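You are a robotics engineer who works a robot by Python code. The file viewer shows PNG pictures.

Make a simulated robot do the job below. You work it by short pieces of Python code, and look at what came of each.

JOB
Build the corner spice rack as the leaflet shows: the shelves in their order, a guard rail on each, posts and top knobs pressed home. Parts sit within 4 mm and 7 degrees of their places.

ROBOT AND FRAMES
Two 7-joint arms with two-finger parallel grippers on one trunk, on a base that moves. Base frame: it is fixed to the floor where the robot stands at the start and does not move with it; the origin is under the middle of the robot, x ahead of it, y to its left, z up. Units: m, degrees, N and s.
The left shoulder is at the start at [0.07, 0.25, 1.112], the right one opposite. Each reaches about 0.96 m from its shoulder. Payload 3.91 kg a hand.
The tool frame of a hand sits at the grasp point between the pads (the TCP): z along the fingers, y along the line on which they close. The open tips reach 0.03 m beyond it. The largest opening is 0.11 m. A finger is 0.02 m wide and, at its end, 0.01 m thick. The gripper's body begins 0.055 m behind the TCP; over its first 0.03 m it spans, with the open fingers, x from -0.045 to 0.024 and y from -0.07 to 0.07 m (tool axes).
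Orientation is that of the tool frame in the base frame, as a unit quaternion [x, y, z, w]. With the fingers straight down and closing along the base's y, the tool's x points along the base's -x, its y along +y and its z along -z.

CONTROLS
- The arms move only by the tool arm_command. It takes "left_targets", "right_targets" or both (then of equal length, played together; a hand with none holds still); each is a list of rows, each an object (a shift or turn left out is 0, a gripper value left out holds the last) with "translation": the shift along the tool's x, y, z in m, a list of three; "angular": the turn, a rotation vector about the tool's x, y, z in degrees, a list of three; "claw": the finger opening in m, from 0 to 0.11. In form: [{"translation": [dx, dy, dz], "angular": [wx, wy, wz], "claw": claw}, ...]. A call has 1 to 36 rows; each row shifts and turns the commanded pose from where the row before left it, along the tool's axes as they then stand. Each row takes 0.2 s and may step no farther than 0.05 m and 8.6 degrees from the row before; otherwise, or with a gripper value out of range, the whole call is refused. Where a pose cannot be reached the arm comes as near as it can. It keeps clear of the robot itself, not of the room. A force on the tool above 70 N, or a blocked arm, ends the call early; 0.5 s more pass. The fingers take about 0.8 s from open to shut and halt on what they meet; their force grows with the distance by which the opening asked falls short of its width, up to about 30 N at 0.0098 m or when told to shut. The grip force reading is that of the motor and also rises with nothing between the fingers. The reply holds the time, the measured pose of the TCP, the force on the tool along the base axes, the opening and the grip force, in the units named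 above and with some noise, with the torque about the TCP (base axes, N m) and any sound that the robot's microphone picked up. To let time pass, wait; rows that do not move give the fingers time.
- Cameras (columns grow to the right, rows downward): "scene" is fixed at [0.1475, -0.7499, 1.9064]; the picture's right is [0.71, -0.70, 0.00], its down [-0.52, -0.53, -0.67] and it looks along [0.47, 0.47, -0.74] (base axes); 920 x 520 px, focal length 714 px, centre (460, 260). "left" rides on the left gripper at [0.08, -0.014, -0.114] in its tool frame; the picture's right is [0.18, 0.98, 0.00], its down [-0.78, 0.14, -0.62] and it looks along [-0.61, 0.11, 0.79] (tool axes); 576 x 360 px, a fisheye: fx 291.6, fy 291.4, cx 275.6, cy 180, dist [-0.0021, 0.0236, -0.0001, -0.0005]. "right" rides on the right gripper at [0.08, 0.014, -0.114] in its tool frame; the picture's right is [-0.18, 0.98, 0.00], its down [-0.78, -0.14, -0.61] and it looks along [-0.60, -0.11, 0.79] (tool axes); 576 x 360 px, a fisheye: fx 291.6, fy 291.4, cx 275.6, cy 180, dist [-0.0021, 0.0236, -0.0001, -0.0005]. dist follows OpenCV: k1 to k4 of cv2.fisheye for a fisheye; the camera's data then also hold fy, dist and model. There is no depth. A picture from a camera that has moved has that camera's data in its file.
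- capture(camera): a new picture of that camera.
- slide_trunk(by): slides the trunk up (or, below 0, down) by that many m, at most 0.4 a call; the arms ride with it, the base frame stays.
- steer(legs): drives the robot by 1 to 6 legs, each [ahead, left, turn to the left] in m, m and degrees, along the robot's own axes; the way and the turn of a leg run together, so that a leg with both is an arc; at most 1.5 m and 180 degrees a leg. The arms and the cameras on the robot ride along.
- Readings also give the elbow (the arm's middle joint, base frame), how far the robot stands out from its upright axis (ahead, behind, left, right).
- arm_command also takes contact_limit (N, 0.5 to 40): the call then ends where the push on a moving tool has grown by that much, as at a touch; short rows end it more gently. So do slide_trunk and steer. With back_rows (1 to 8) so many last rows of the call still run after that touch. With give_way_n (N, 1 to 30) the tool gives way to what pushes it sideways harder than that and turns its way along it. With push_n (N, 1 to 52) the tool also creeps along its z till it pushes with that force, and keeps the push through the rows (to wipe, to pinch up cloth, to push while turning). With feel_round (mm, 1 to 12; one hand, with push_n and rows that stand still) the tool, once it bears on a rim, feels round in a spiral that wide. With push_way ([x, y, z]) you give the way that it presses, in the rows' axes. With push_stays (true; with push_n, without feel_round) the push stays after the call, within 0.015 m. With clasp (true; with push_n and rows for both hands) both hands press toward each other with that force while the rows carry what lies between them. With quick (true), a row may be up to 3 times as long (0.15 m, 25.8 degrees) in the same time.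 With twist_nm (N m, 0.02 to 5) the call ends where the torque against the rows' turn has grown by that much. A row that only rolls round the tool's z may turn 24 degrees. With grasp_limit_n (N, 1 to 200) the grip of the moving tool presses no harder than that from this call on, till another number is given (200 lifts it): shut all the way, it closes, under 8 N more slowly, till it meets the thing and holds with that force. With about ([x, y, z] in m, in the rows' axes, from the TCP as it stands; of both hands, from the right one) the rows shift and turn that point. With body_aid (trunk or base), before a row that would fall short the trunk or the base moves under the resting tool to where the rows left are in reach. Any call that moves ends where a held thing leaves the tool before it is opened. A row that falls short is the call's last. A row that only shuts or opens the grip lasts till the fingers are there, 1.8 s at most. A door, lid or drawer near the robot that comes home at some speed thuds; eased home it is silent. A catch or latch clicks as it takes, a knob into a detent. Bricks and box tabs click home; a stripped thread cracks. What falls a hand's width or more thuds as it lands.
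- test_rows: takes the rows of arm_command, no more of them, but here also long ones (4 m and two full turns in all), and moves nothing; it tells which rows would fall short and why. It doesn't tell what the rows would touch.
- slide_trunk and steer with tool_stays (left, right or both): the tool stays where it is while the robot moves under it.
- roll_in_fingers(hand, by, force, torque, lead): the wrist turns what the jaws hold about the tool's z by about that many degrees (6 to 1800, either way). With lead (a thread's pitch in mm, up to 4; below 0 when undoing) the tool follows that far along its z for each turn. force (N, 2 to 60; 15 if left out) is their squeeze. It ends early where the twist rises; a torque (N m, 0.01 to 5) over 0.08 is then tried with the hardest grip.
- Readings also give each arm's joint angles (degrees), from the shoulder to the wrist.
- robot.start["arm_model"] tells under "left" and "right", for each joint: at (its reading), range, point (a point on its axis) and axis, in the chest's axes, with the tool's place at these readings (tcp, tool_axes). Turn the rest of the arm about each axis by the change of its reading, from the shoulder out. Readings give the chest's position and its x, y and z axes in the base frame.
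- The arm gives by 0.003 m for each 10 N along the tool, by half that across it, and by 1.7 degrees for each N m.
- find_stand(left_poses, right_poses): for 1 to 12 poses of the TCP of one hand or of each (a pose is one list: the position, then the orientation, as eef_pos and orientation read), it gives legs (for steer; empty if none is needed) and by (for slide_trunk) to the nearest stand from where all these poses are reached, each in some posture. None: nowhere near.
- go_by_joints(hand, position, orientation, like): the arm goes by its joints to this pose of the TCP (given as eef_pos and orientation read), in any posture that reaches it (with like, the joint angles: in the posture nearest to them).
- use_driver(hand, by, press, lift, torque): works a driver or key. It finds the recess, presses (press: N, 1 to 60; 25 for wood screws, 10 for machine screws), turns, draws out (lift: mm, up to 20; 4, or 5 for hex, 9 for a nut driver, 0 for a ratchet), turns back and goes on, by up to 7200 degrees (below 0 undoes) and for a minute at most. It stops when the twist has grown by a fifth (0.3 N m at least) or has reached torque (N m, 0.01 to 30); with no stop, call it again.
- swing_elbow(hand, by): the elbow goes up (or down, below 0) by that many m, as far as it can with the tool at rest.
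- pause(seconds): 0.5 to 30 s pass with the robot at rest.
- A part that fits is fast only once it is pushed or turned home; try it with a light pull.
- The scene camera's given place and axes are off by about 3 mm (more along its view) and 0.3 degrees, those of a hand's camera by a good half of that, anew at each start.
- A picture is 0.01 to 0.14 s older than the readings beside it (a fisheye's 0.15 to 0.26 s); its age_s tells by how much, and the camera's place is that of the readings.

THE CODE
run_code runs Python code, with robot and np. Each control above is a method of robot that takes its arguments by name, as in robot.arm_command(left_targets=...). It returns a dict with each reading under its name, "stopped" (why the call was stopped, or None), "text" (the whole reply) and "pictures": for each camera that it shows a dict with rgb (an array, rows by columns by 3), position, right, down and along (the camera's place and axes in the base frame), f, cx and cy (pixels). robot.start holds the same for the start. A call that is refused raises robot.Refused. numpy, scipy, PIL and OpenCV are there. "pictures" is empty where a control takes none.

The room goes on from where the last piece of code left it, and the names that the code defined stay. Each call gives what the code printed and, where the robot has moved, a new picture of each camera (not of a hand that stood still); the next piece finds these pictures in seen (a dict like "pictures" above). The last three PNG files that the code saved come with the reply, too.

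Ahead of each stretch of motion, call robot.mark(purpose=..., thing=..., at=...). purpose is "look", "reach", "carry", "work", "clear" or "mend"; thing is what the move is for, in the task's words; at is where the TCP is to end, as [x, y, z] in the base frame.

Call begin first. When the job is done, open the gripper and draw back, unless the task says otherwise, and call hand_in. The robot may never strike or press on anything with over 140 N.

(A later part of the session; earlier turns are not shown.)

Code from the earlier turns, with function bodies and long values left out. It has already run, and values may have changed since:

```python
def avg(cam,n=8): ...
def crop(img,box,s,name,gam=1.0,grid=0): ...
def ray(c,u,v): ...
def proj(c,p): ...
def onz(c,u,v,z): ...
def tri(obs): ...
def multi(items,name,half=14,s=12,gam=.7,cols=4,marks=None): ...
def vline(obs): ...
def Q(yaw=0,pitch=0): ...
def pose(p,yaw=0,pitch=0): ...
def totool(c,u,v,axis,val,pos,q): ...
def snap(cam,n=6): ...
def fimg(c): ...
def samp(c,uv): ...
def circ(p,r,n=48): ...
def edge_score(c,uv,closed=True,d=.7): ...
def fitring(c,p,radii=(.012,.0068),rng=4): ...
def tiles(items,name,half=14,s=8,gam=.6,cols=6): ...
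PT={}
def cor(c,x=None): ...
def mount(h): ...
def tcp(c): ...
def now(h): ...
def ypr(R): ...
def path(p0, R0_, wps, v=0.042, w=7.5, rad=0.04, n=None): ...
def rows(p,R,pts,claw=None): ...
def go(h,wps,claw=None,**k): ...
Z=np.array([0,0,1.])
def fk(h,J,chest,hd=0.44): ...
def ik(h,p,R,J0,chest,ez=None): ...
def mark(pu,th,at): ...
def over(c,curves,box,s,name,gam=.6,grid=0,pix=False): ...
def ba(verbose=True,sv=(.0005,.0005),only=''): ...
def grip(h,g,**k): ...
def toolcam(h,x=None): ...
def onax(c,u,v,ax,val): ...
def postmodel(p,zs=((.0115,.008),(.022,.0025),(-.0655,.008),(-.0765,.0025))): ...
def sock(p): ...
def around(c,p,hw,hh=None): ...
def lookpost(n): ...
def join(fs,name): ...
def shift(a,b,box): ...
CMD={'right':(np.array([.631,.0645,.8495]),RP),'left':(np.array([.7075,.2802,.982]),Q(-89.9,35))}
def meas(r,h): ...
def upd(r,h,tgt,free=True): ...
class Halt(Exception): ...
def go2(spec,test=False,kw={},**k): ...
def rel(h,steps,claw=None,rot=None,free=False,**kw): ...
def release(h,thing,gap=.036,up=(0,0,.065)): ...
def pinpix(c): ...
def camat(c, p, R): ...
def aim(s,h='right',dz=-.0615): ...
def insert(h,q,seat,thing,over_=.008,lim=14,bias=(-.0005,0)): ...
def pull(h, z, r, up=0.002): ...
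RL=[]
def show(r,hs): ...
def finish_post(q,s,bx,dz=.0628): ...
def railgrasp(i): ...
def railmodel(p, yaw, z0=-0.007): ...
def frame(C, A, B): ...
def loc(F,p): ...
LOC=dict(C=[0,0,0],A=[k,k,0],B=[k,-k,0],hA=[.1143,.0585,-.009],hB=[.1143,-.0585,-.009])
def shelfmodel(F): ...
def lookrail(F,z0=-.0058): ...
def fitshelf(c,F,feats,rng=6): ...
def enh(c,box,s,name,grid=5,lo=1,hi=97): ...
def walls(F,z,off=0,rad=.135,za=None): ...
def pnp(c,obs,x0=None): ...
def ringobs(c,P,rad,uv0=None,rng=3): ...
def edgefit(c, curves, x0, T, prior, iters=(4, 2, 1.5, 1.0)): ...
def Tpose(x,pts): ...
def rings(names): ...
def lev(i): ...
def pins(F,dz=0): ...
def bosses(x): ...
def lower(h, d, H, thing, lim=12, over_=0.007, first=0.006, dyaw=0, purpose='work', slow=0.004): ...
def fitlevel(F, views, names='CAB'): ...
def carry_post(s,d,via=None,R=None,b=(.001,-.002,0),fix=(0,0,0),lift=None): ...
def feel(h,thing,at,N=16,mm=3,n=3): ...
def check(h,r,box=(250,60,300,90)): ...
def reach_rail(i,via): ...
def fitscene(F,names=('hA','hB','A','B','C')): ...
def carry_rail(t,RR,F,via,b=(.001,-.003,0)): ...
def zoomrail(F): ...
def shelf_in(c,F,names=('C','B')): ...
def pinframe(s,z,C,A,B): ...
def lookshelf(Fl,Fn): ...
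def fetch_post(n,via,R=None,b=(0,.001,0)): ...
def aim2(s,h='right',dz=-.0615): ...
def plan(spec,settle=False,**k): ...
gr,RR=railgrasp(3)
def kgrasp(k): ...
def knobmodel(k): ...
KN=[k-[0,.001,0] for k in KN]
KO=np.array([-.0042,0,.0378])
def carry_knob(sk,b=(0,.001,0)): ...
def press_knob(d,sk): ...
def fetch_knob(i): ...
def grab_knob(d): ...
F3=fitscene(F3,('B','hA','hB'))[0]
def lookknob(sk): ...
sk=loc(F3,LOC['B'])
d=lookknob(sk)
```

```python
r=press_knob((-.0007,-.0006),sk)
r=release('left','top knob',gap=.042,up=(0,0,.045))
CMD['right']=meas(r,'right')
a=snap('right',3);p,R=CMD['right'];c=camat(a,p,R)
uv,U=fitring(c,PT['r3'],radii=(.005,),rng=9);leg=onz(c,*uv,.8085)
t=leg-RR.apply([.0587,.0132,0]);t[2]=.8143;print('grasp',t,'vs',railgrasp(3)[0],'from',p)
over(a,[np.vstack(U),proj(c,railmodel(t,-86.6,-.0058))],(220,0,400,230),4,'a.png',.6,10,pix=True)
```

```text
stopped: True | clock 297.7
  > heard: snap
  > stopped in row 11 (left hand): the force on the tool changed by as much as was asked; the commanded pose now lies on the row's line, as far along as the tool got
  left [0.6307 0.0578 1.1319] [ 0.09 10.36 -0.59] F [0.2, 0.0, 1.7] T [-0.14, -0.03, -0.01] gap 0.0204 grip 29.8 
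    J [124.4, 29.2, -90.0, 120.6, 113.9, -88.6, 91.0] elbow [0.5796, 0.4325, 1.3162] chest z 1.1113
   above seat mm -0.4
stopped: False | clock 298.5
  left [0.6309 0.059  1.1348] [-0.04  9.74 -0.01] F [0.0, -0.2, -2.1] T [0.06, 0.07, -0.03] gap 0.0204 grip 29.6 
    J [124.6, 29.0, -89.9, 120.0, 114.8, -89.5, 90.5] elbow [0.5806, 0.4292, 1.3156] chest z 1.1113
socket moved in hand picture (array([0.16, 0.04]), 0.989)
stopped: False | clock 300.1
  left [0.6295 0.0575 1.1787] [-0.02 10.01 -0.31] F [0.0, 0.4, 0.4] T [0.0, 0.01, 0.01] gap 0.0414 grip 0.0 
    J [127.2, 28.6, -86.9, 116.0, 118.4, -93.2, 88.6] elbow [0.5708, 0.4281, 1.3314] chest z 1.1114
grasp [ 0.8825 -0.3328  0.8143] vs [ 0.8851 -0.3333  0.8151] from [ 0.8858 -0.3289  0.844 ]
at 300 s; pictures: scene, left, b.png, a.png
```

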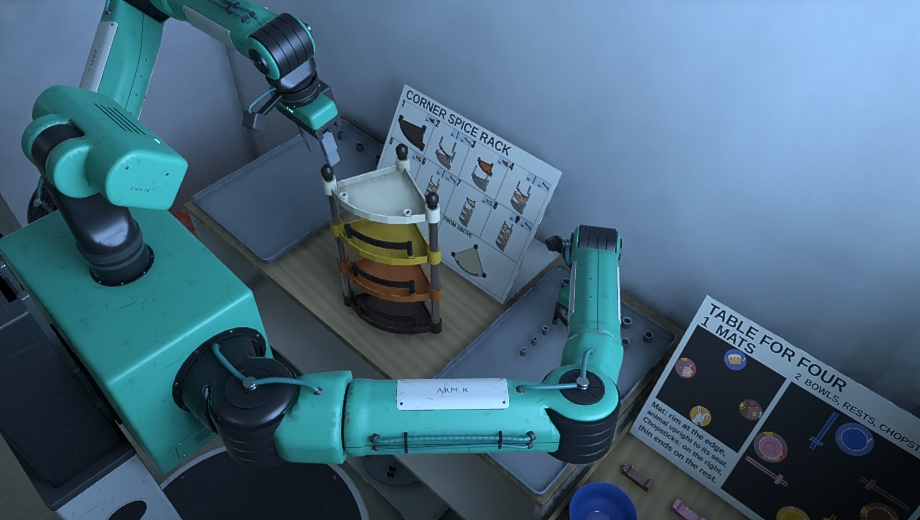

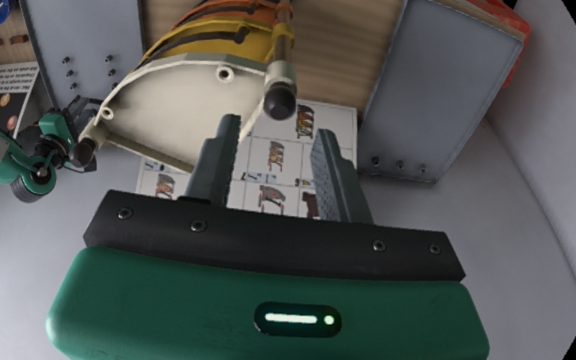

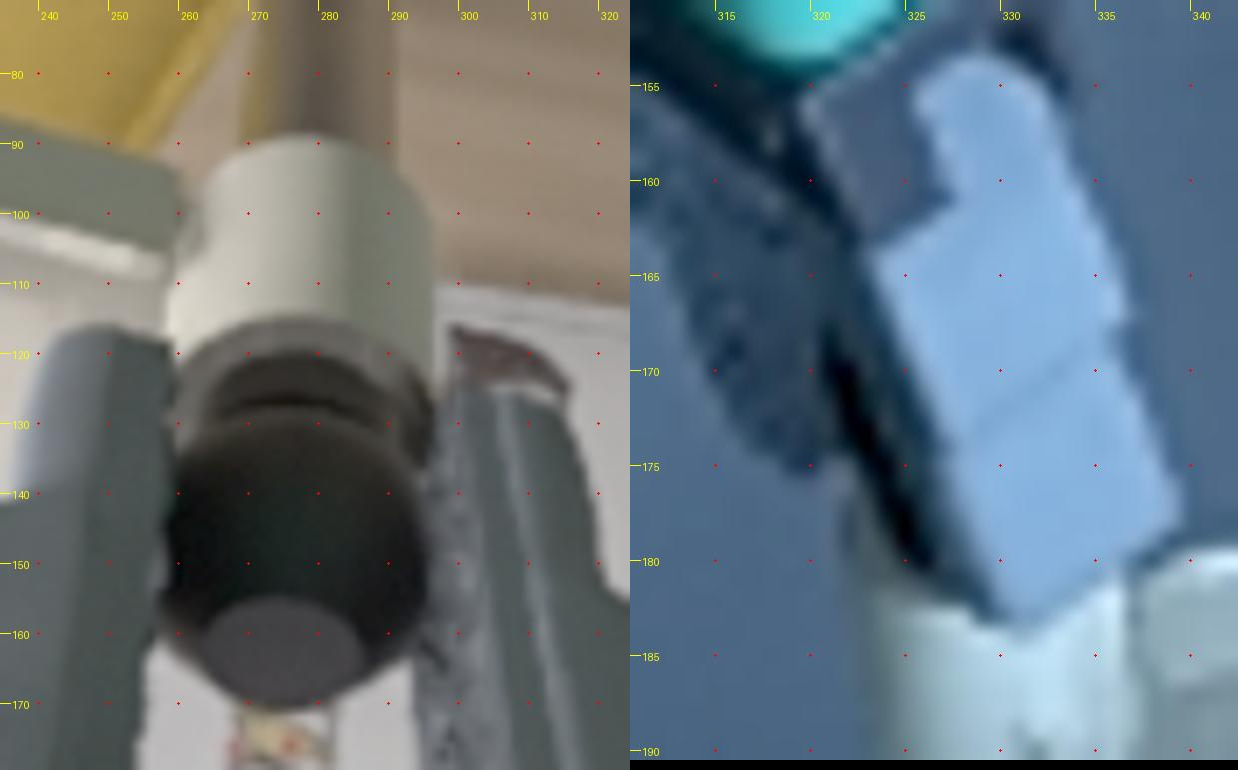

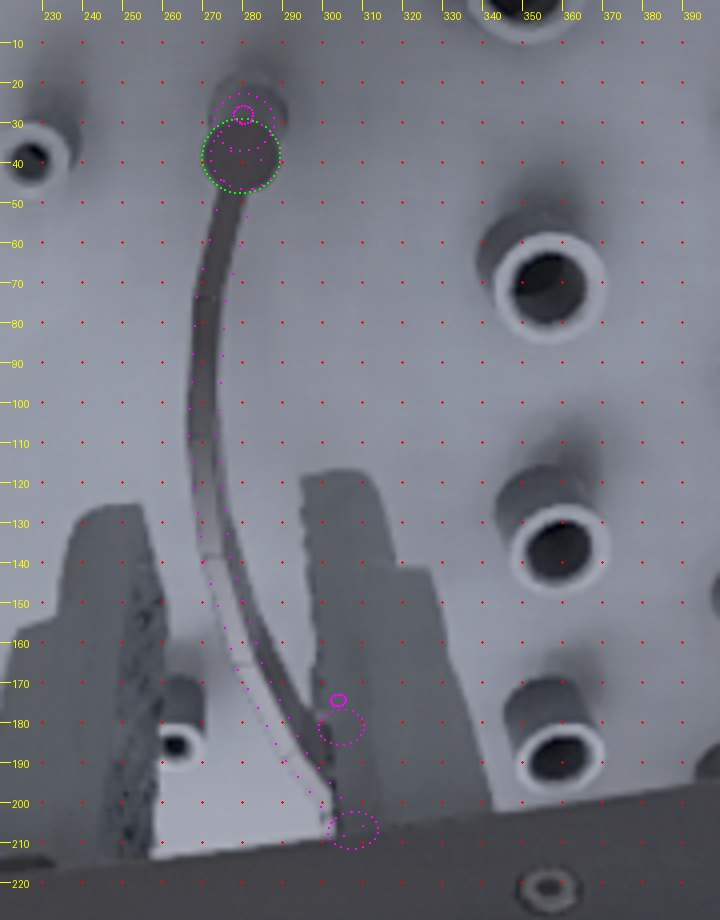

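```python
t=t+[.0008,.0005,0];mark('reach','guard rail',t)
r=go2({'left':([([.67,.17,1.21],Q(-42,21)),([.72,.28,1.21],Q(-92,35))],.11),'right':([(t+.012*Z,RR),(t,RR)],None)},settle=True)
s_pre=snap('scene',6);l_pre=snap('left',6)
F3=fitscene(F3,('hA','hB'))[0]
r=rel('right',[0*Z],0.0);assert .003<r['right_finger_gap']<.005
p,R=CMD['right'];RT=Q(-65.35);seat=loc(F3,[.128,0,-.009+.0366]);tg=seat+.022*Z+[-.0005,-.002,0]
mark('carry','guard rail',seat)
go('right',[(p+.022*Z,R,.4),(p+[-.005,.005,.07],R),([.80,-.27,1.18],Q(-80)),(tg+[.01,-.02,.062],RT),(tg+.03*Z,RT),(tg,RT,.6)],settle=True)
a,b,s=zoomrail(F3)
```

```text
stopped: False | clock 304.3
  left [0.7185 0.2797 1.2124] [-91.62  34.77  -0.38] F [0.3, 0.1, 0.4] T [-0.01, 0.0, -0.03] gap 0.1098 grip 0.1 
    J [104.0, 60.9, -67.8, 100.7, 129.8, -96.2, -38.4] elbow [0.4846, 0.595, 1.1683] chest z 1.1122
  right [ 0.884  -0.3315  0.8135] [-86.43   0.28  -0.12] F [0.5, -0.3, -0.1] T [-0.02, -0.03, 0.0] gap 0.0211 grip 0.1 
    J [86.9, 47.0, -100.9, 82.2, -90.6, 76.7, -57.6] elbow [0.5786, -0.5239, 1.093] chest z 1.1122
    err mm [-1.5 -0.3  2.4]
    err mm [ 0.7  0.8 -0.8]
edge rms px 0.18
scene fit [   0.7631    0.0122    1.0945 -155.2759] was (array([0.7634, 0.012 , 1.0945]), np.float64(-155.17623590580436))
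stopped: False | clock 305.0
  right [ 0.8828 -0.3313  0.8138] [-86.75  -0.04   0.21] F [-0.4, 0.5, 2.1] T [-0.02, 0.04, -0.13] gap 0.004 grip 30.1 
    J [86.8, 47.3, -100.8, 82.5, -90.6, 76.3, -57.3] elbow [0.5736, -0.5268, 1.0933] chest z 1.1122
stopped: False | clock 309.6
  right [ 0.6477 -0.0403  1.1455] [-65.45   0.17   0.1 ] F [0.1, 1.2, -0.3] T [0.0, 0.0, 0.0] gap 0.0039 grip 30.1 
    J [123.4, 26.8, -91.2, 111.6, -57.5, 91.9, -29.1] elbow [0.5977, -0.4085, 1.3132] chest z 1.1105
    err mm [1.4 3.  1.4]
at 310 s; pictures: scene, right, left, c.png, a.png, b.png
```

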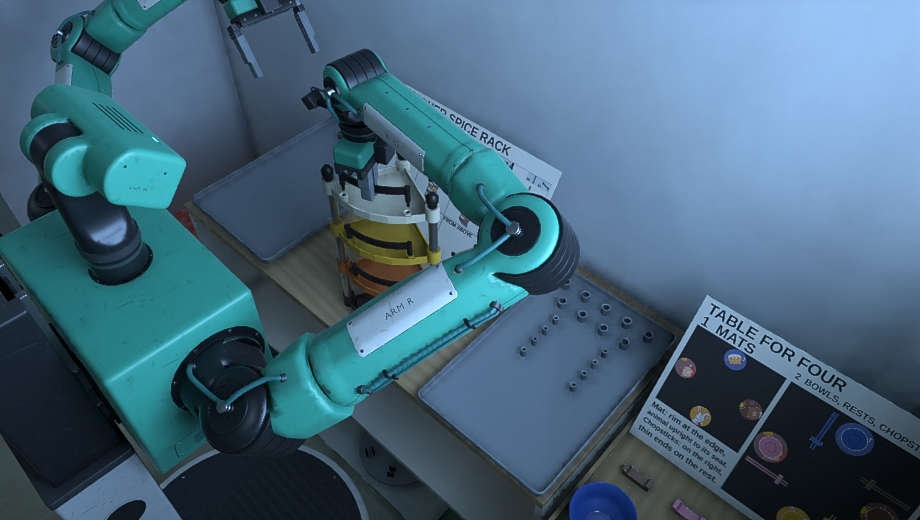

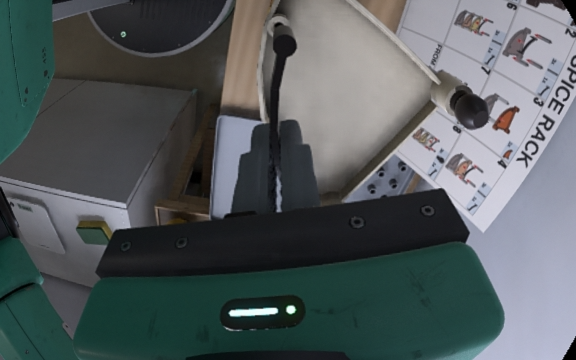

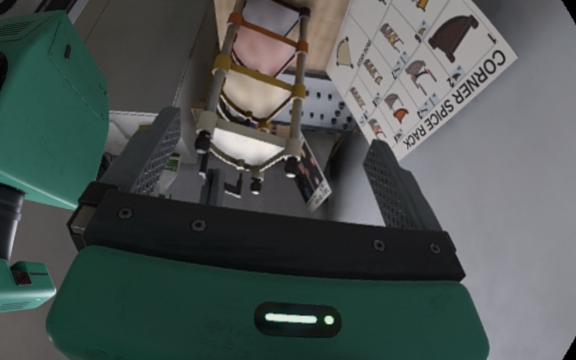

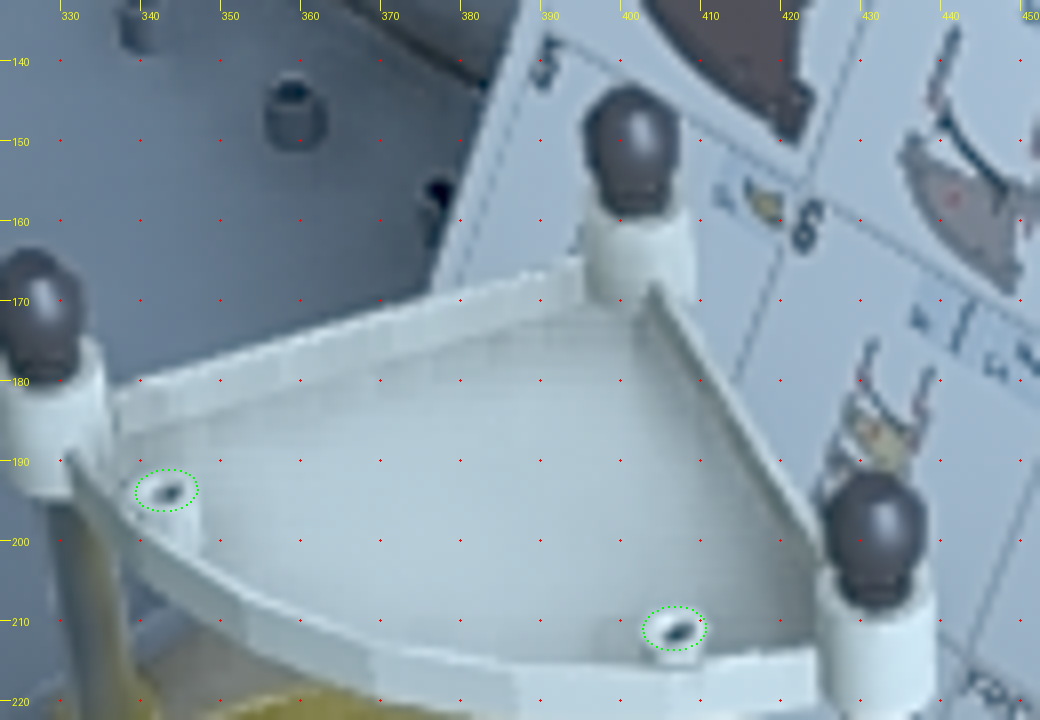

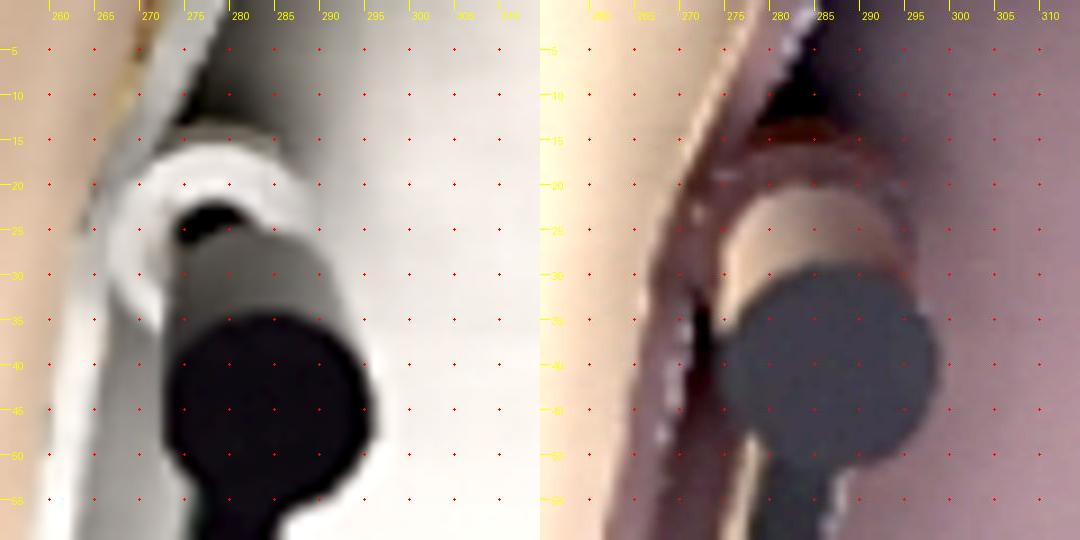

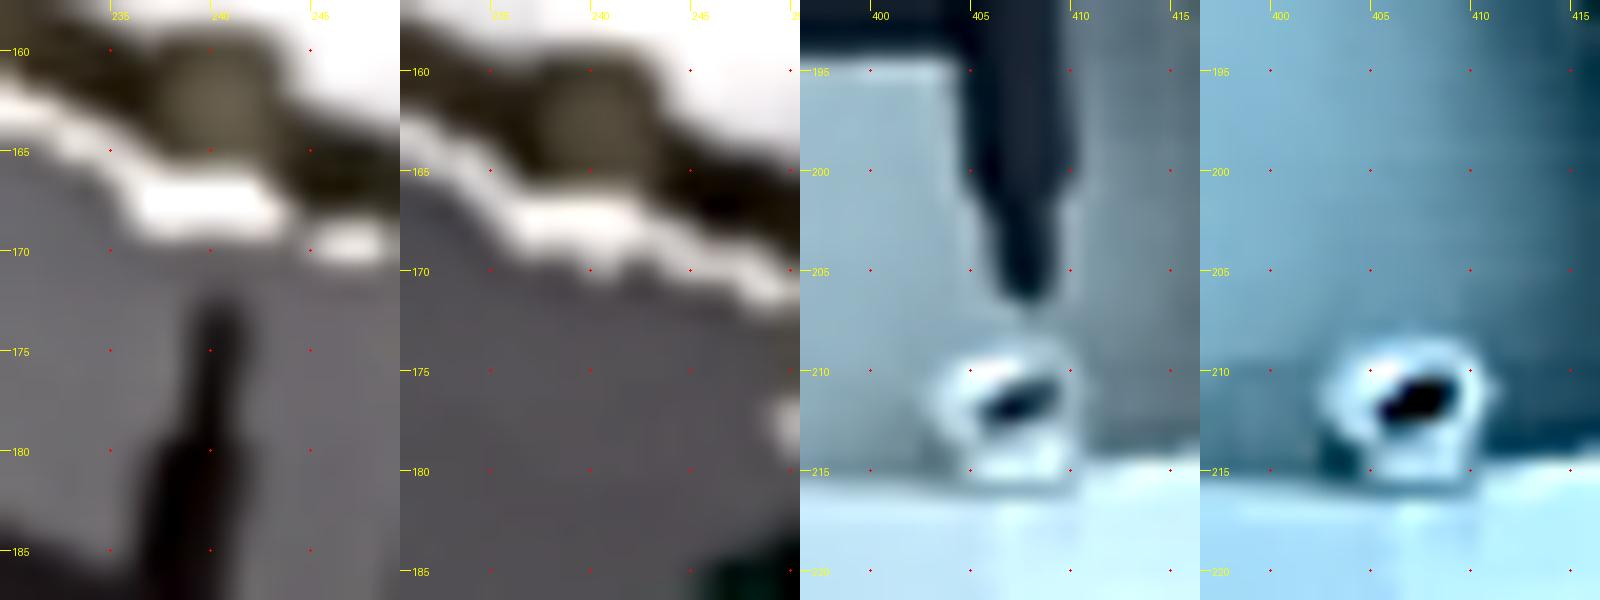

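```python
p,R=CMD['right'];d=R.apply([.0014,-.0016,0]);print(p,d,seat)
mark('carry','guard rail',seat)
r=rel('right',[d*.6-.003*Z,d*.4-.003*Z,0*Z],rot=[[0,0,-.5]])
a,b,s=zoomrail(F3)
print(meas(r,'right'))
```

```text
[ 0.647  -0.0418  1.1448] [-0.002   0.0006 -0.    ] [ 0.6468 -0.0413  1.1221]
stopped: False | clock 310.2
  right [ 0.6448 -0.042   1.1405] [-65.99   0.12   0.02] F [-0.1, -0.1, -1.0] T [-0.03, 0.0, 0.02] gap 0.0039 grip 29.5 
    J [123.2, 27.0, -91.4, 112.4, -57.8, 91.4, -28.1] elbow [0.5974, -0.4103, 1.3123] chest z 1.1105
(array([ 0.6448, -0.042 ,  1.1405]), Rotation.from_matrix(array([[-0.4068,  0.9135,  0.0013],
                            [ 0.9135,  0.4068, -0.0018],
                            [-0.0021,  0.0004, -1.    ]])))
at 310 s; pictures: scene, right, a.png, b.png
```

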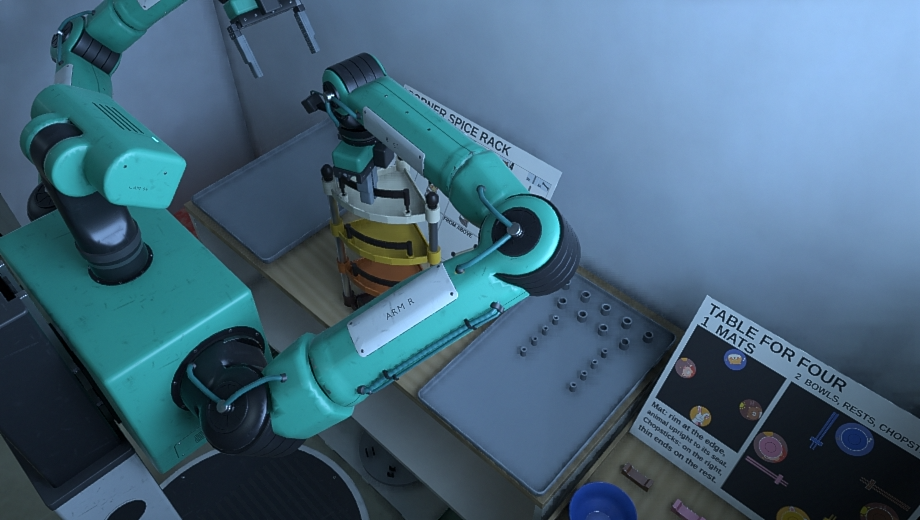

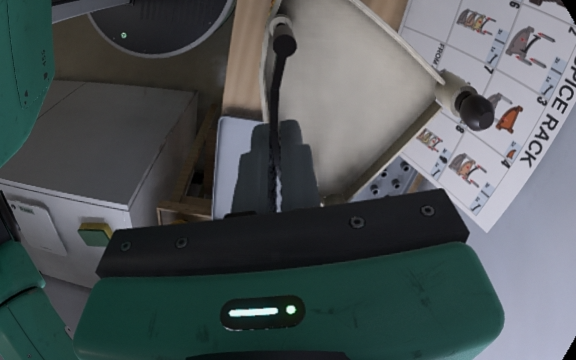

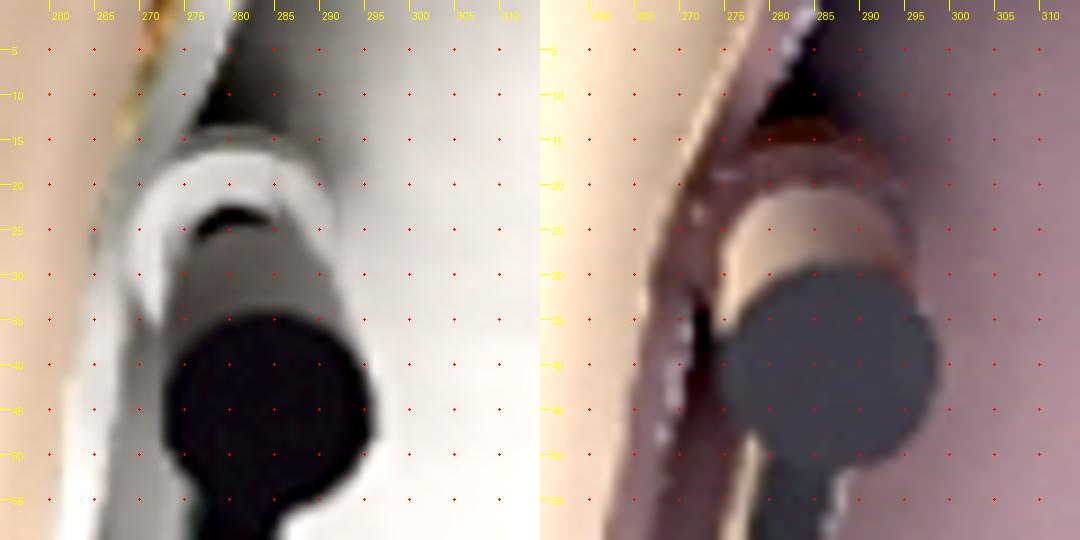

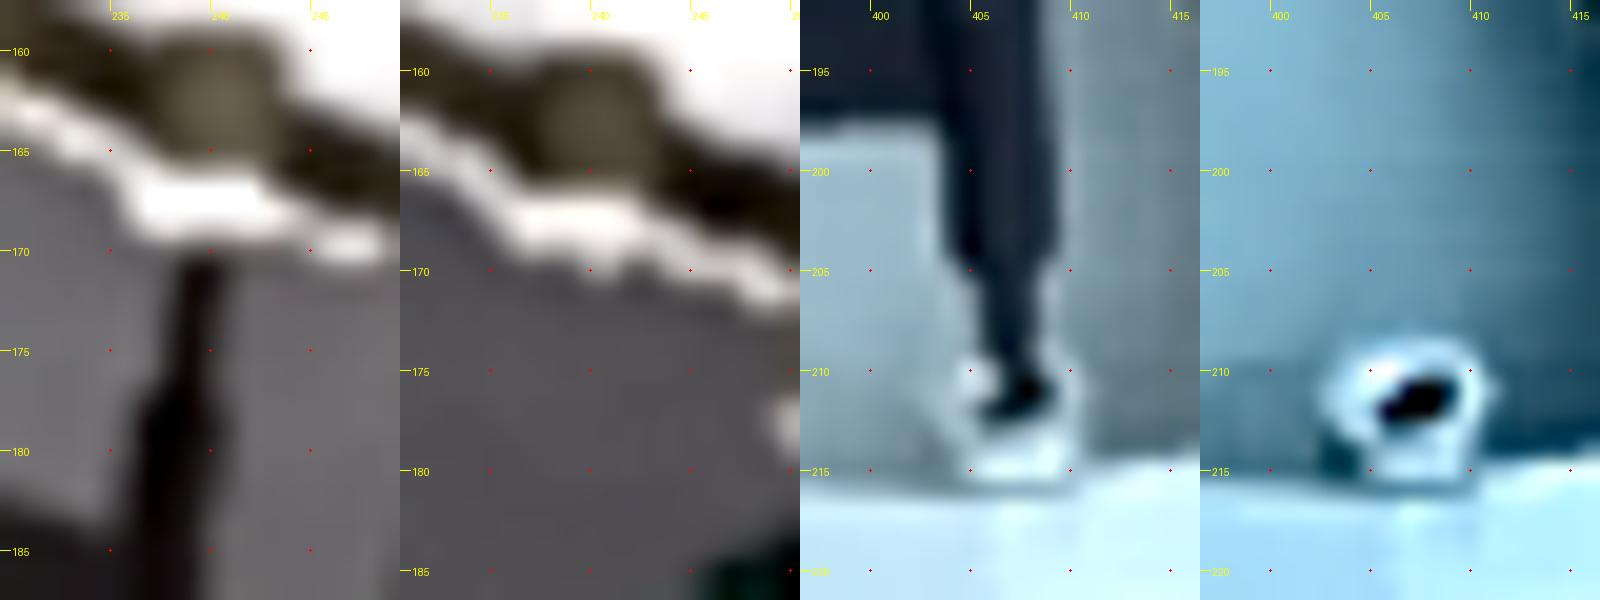

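```python
p,R=CMD['right'];d=R.apply([.0007,-.0005,0]);d[2]=0
print(p)
r=lower('right',d,1.1405-seat[2],'guard rail',first=.0015,lim=10,purpose='carry')
a,b,s=zoomrail(F3)
```

```text
[ 0.645  -0.0412  1.1388]
stopped: True | clock 313.1
  > stopped in row 12 (right hand): the force on the tool changed by as much as was asked; the commanded pose now lies on the row's line, as far along as the tool got
  right [ 0.6435 -0.0405  1.1219] [-66.1    0.05   0.52] F [0.4, -0.2, 1.4] T [0.01, -0.01, 0.0] gap 0.0041 grip 29.8 
    J [121.7, 27.2, -92.0, 114.3, -59.7, 89.7, -26.9] elbow [0.5973, -0.4146, 1.3016] chest z 1.1104
   above seat mm 1.4
at 313 s; pictures: scene, right, a.png, b.png
```

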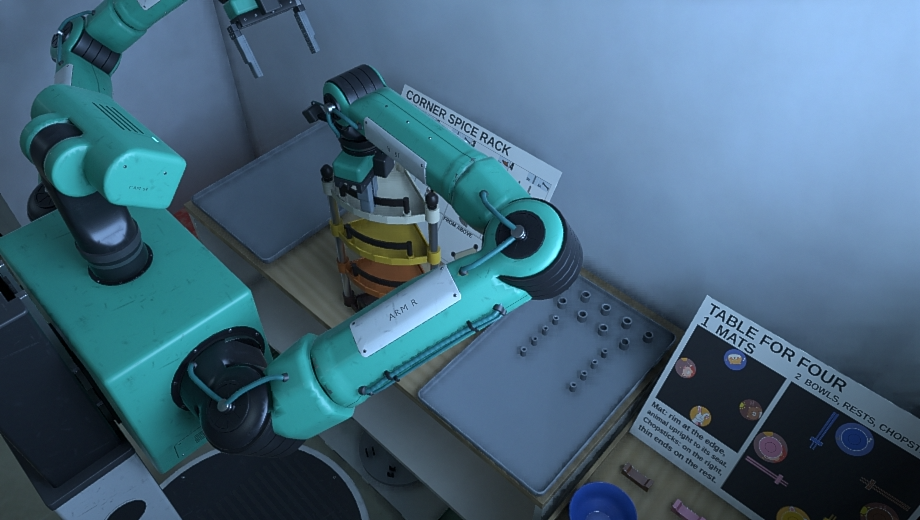

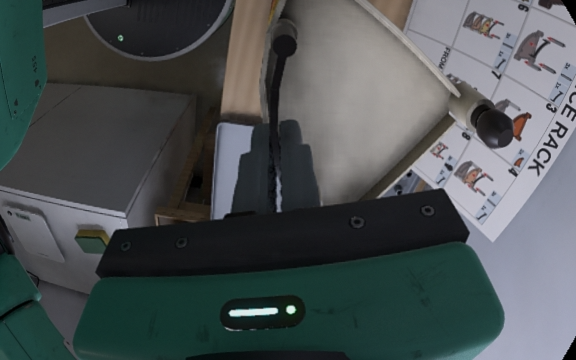

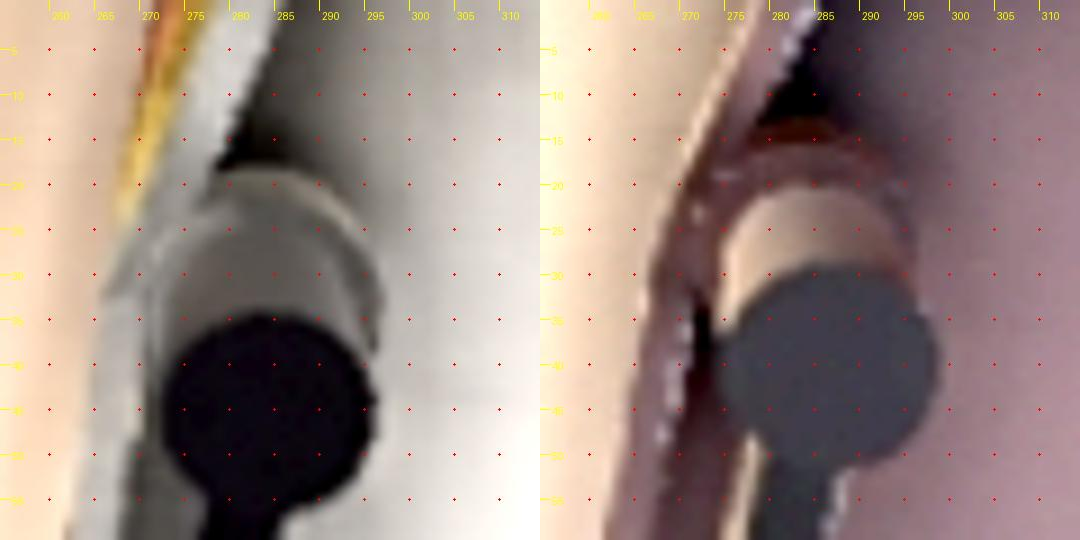

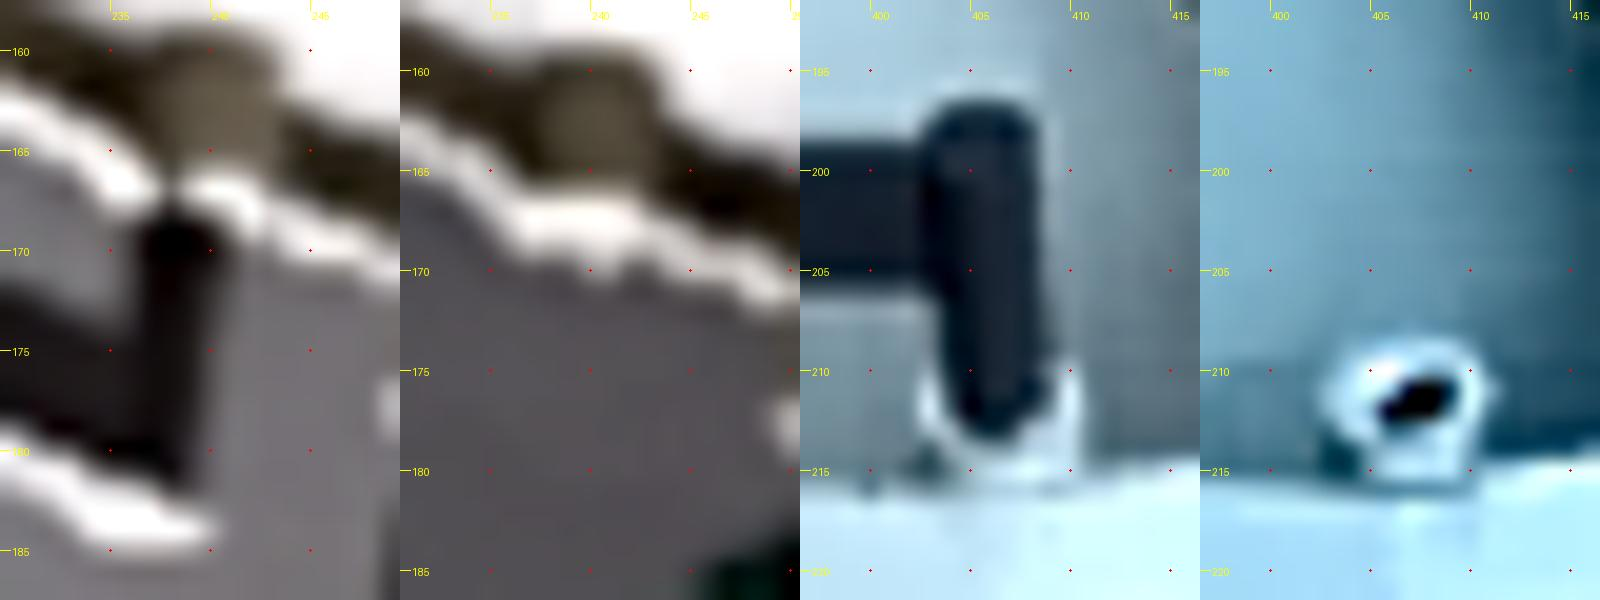

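```python
p,R=CMD['right'];t1=p+np.array([0,0,.065]);t2=np.array([.64,-.30,1.20])
mark('clear','guard rail',t2)
rw=[{'claw':.024}]+rows(p,R,path(p,R,[(t1,R,.8),(t2,Q(-65))]))
print(len(rw))
print(robot.test_rows(right_targets=rw)['text'][:400])
pp=path(p,R,[(t1,R,.8),(t2,Q(-65))])
for q in pp: print(np.round(q[0],4))
```

```text
11
every row is in reach
[ 0.6435 -0.0405  1.132 ]
[ 0.6435 -0.0405  1.1603]
[ 0.6433 -0.0534  1.1833]
[ 0.6429 -0.0889  1.1893]
[ 0.6423 -0.1297  1.1914]
[ 0.6418 -0.1704  1.1935]
[ 0.6412 -0.2112  1.1955]
[ 0.6406 -0.252   1.1976]
[ 0.6402 -0.2874  1.1994]
[ 0.64 -0.3   1.2 ]
at 313 s; pictures: scene
```

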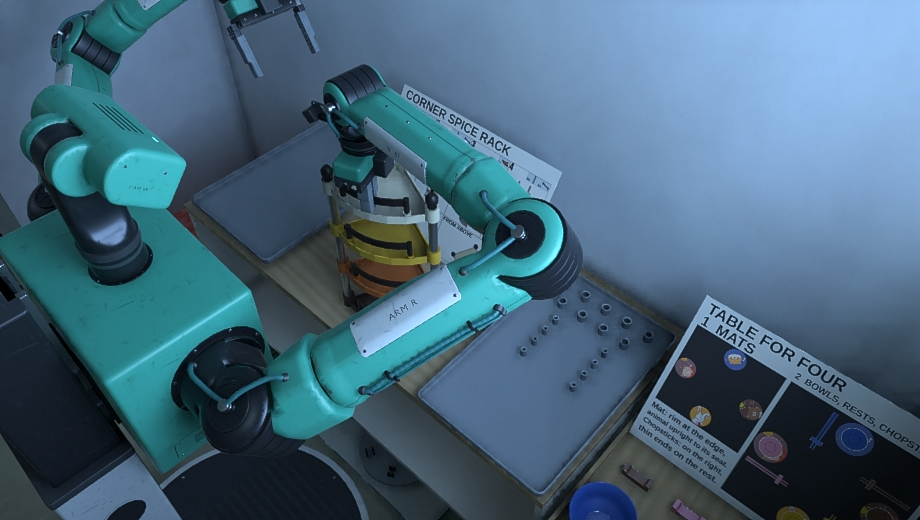

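```python
for k in range(4,len(rw)): rw[k]['claw']=.08
mark('clear','guard rail',t2)
r=robot.arm_command(right_targets=rw);show(r,['right']);upd(r,'right',(t2,Q(-65)))
from PIL import Image
s=robot.capture(camera='scene')['pictures']['scene']
im=Image.fromarray(s['rgb']).crop((290,110,500,350)).resize((1050,1200),Image.LANCZOS)
im=Image.fromarray((255*(np.array(im)/255.)**.65).astype('uint8'));im.save('a.png')
l=robot.capture(camera='left')['pictures']['left']
im=Image.fromarray(l['rgb']).rotate(180).resize((1440,900),Image.LANCZOS)
im=Image.fromarray((255*(np.array(im)/255.)**.7).astype('uint8'));im.save('b.png')
```

```text
stopped: False | clock 316.1
  right [ 0.6402 -0.3009  1.1975] [-64.81  -0.11  -0.27] F [-0.8, 0.1, 1.3] T [0.05, 0.02, 0.02] gap 0.0795 grip 0.1 
    J [130.0, 61.5, -91.8, 115.2, -56.9, 111.1, -55.1] elbow [0.4511, -0.5868, 1.2471] chest z 1.1138
at 316 s; pictures: scene, right, a.png, b.png
```

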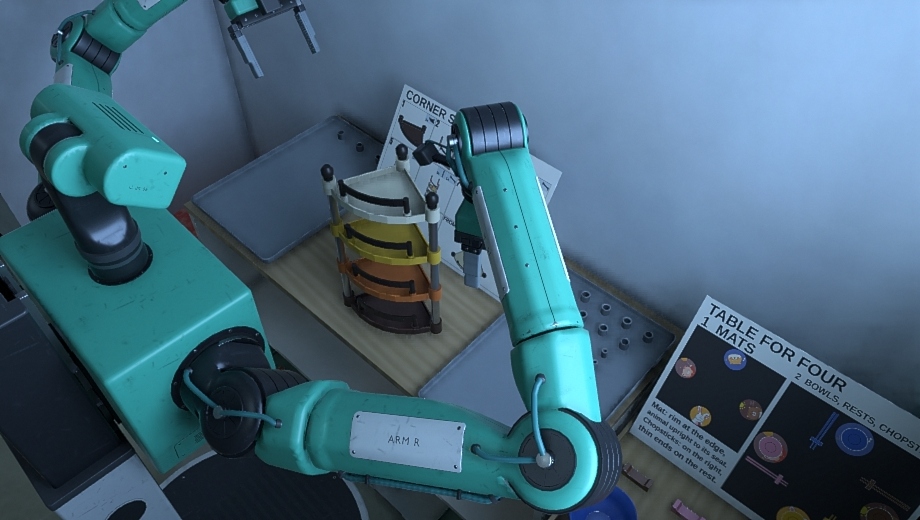

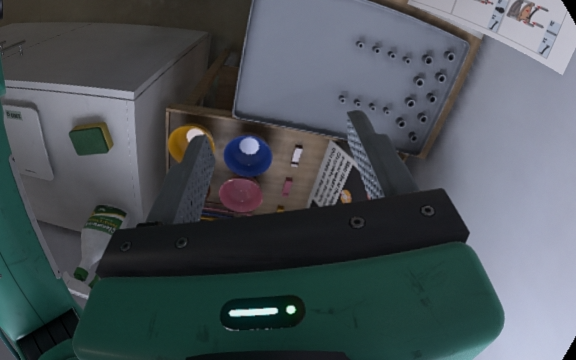

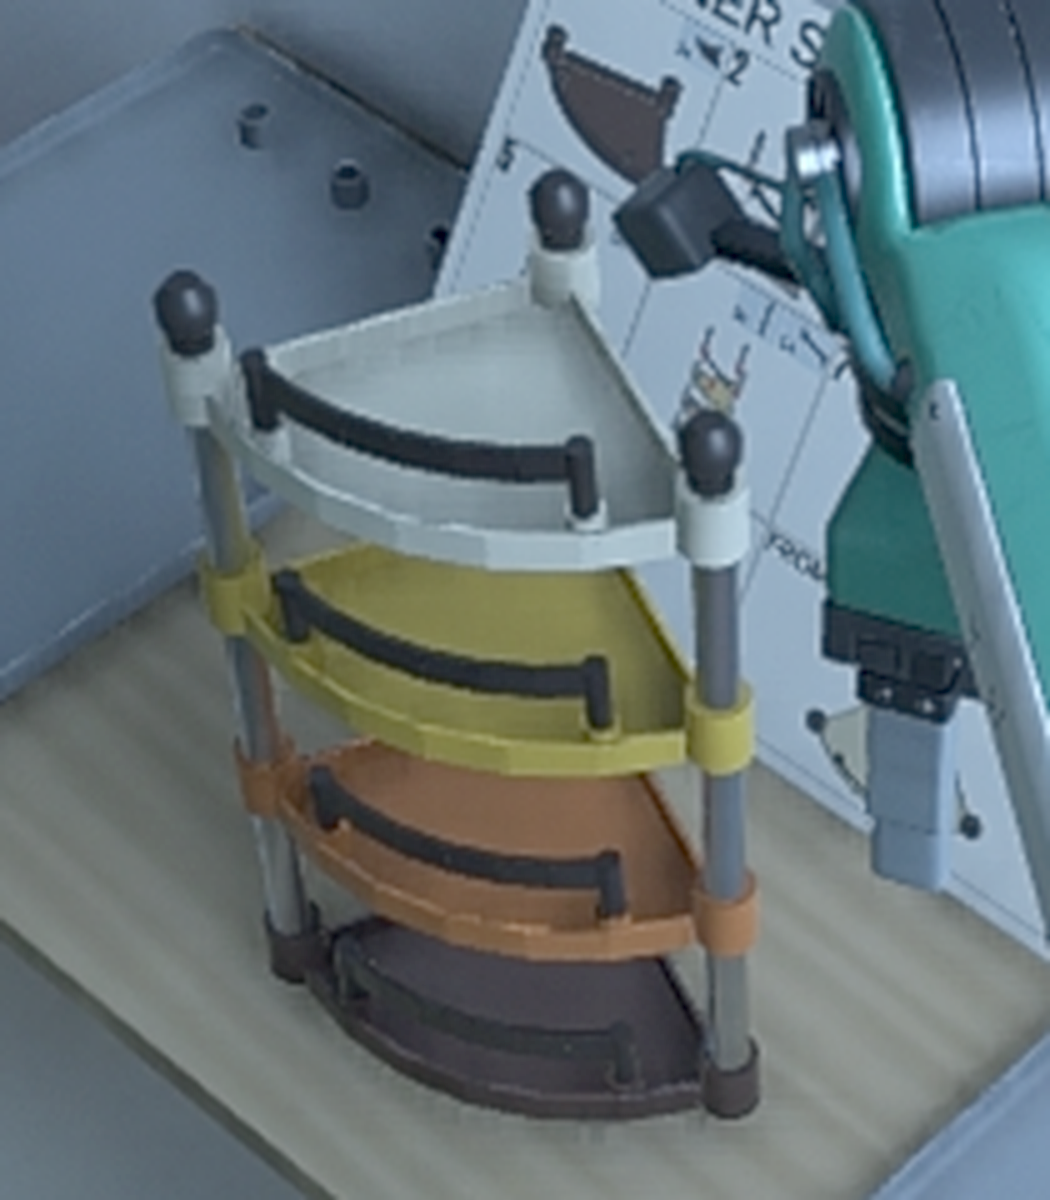

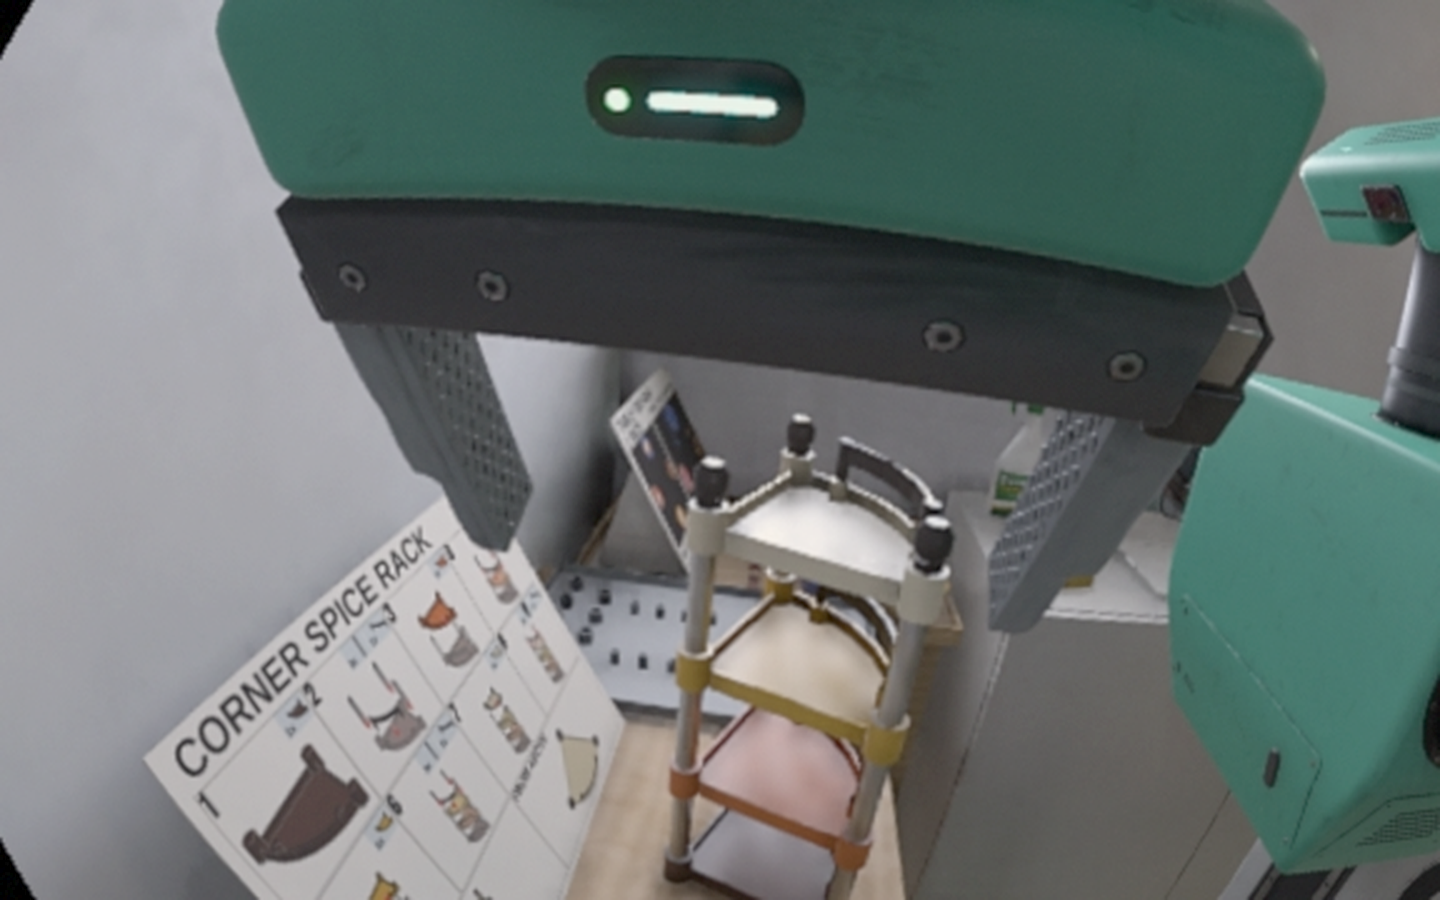

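Request:
hand_in()

```text
Handed in.
```

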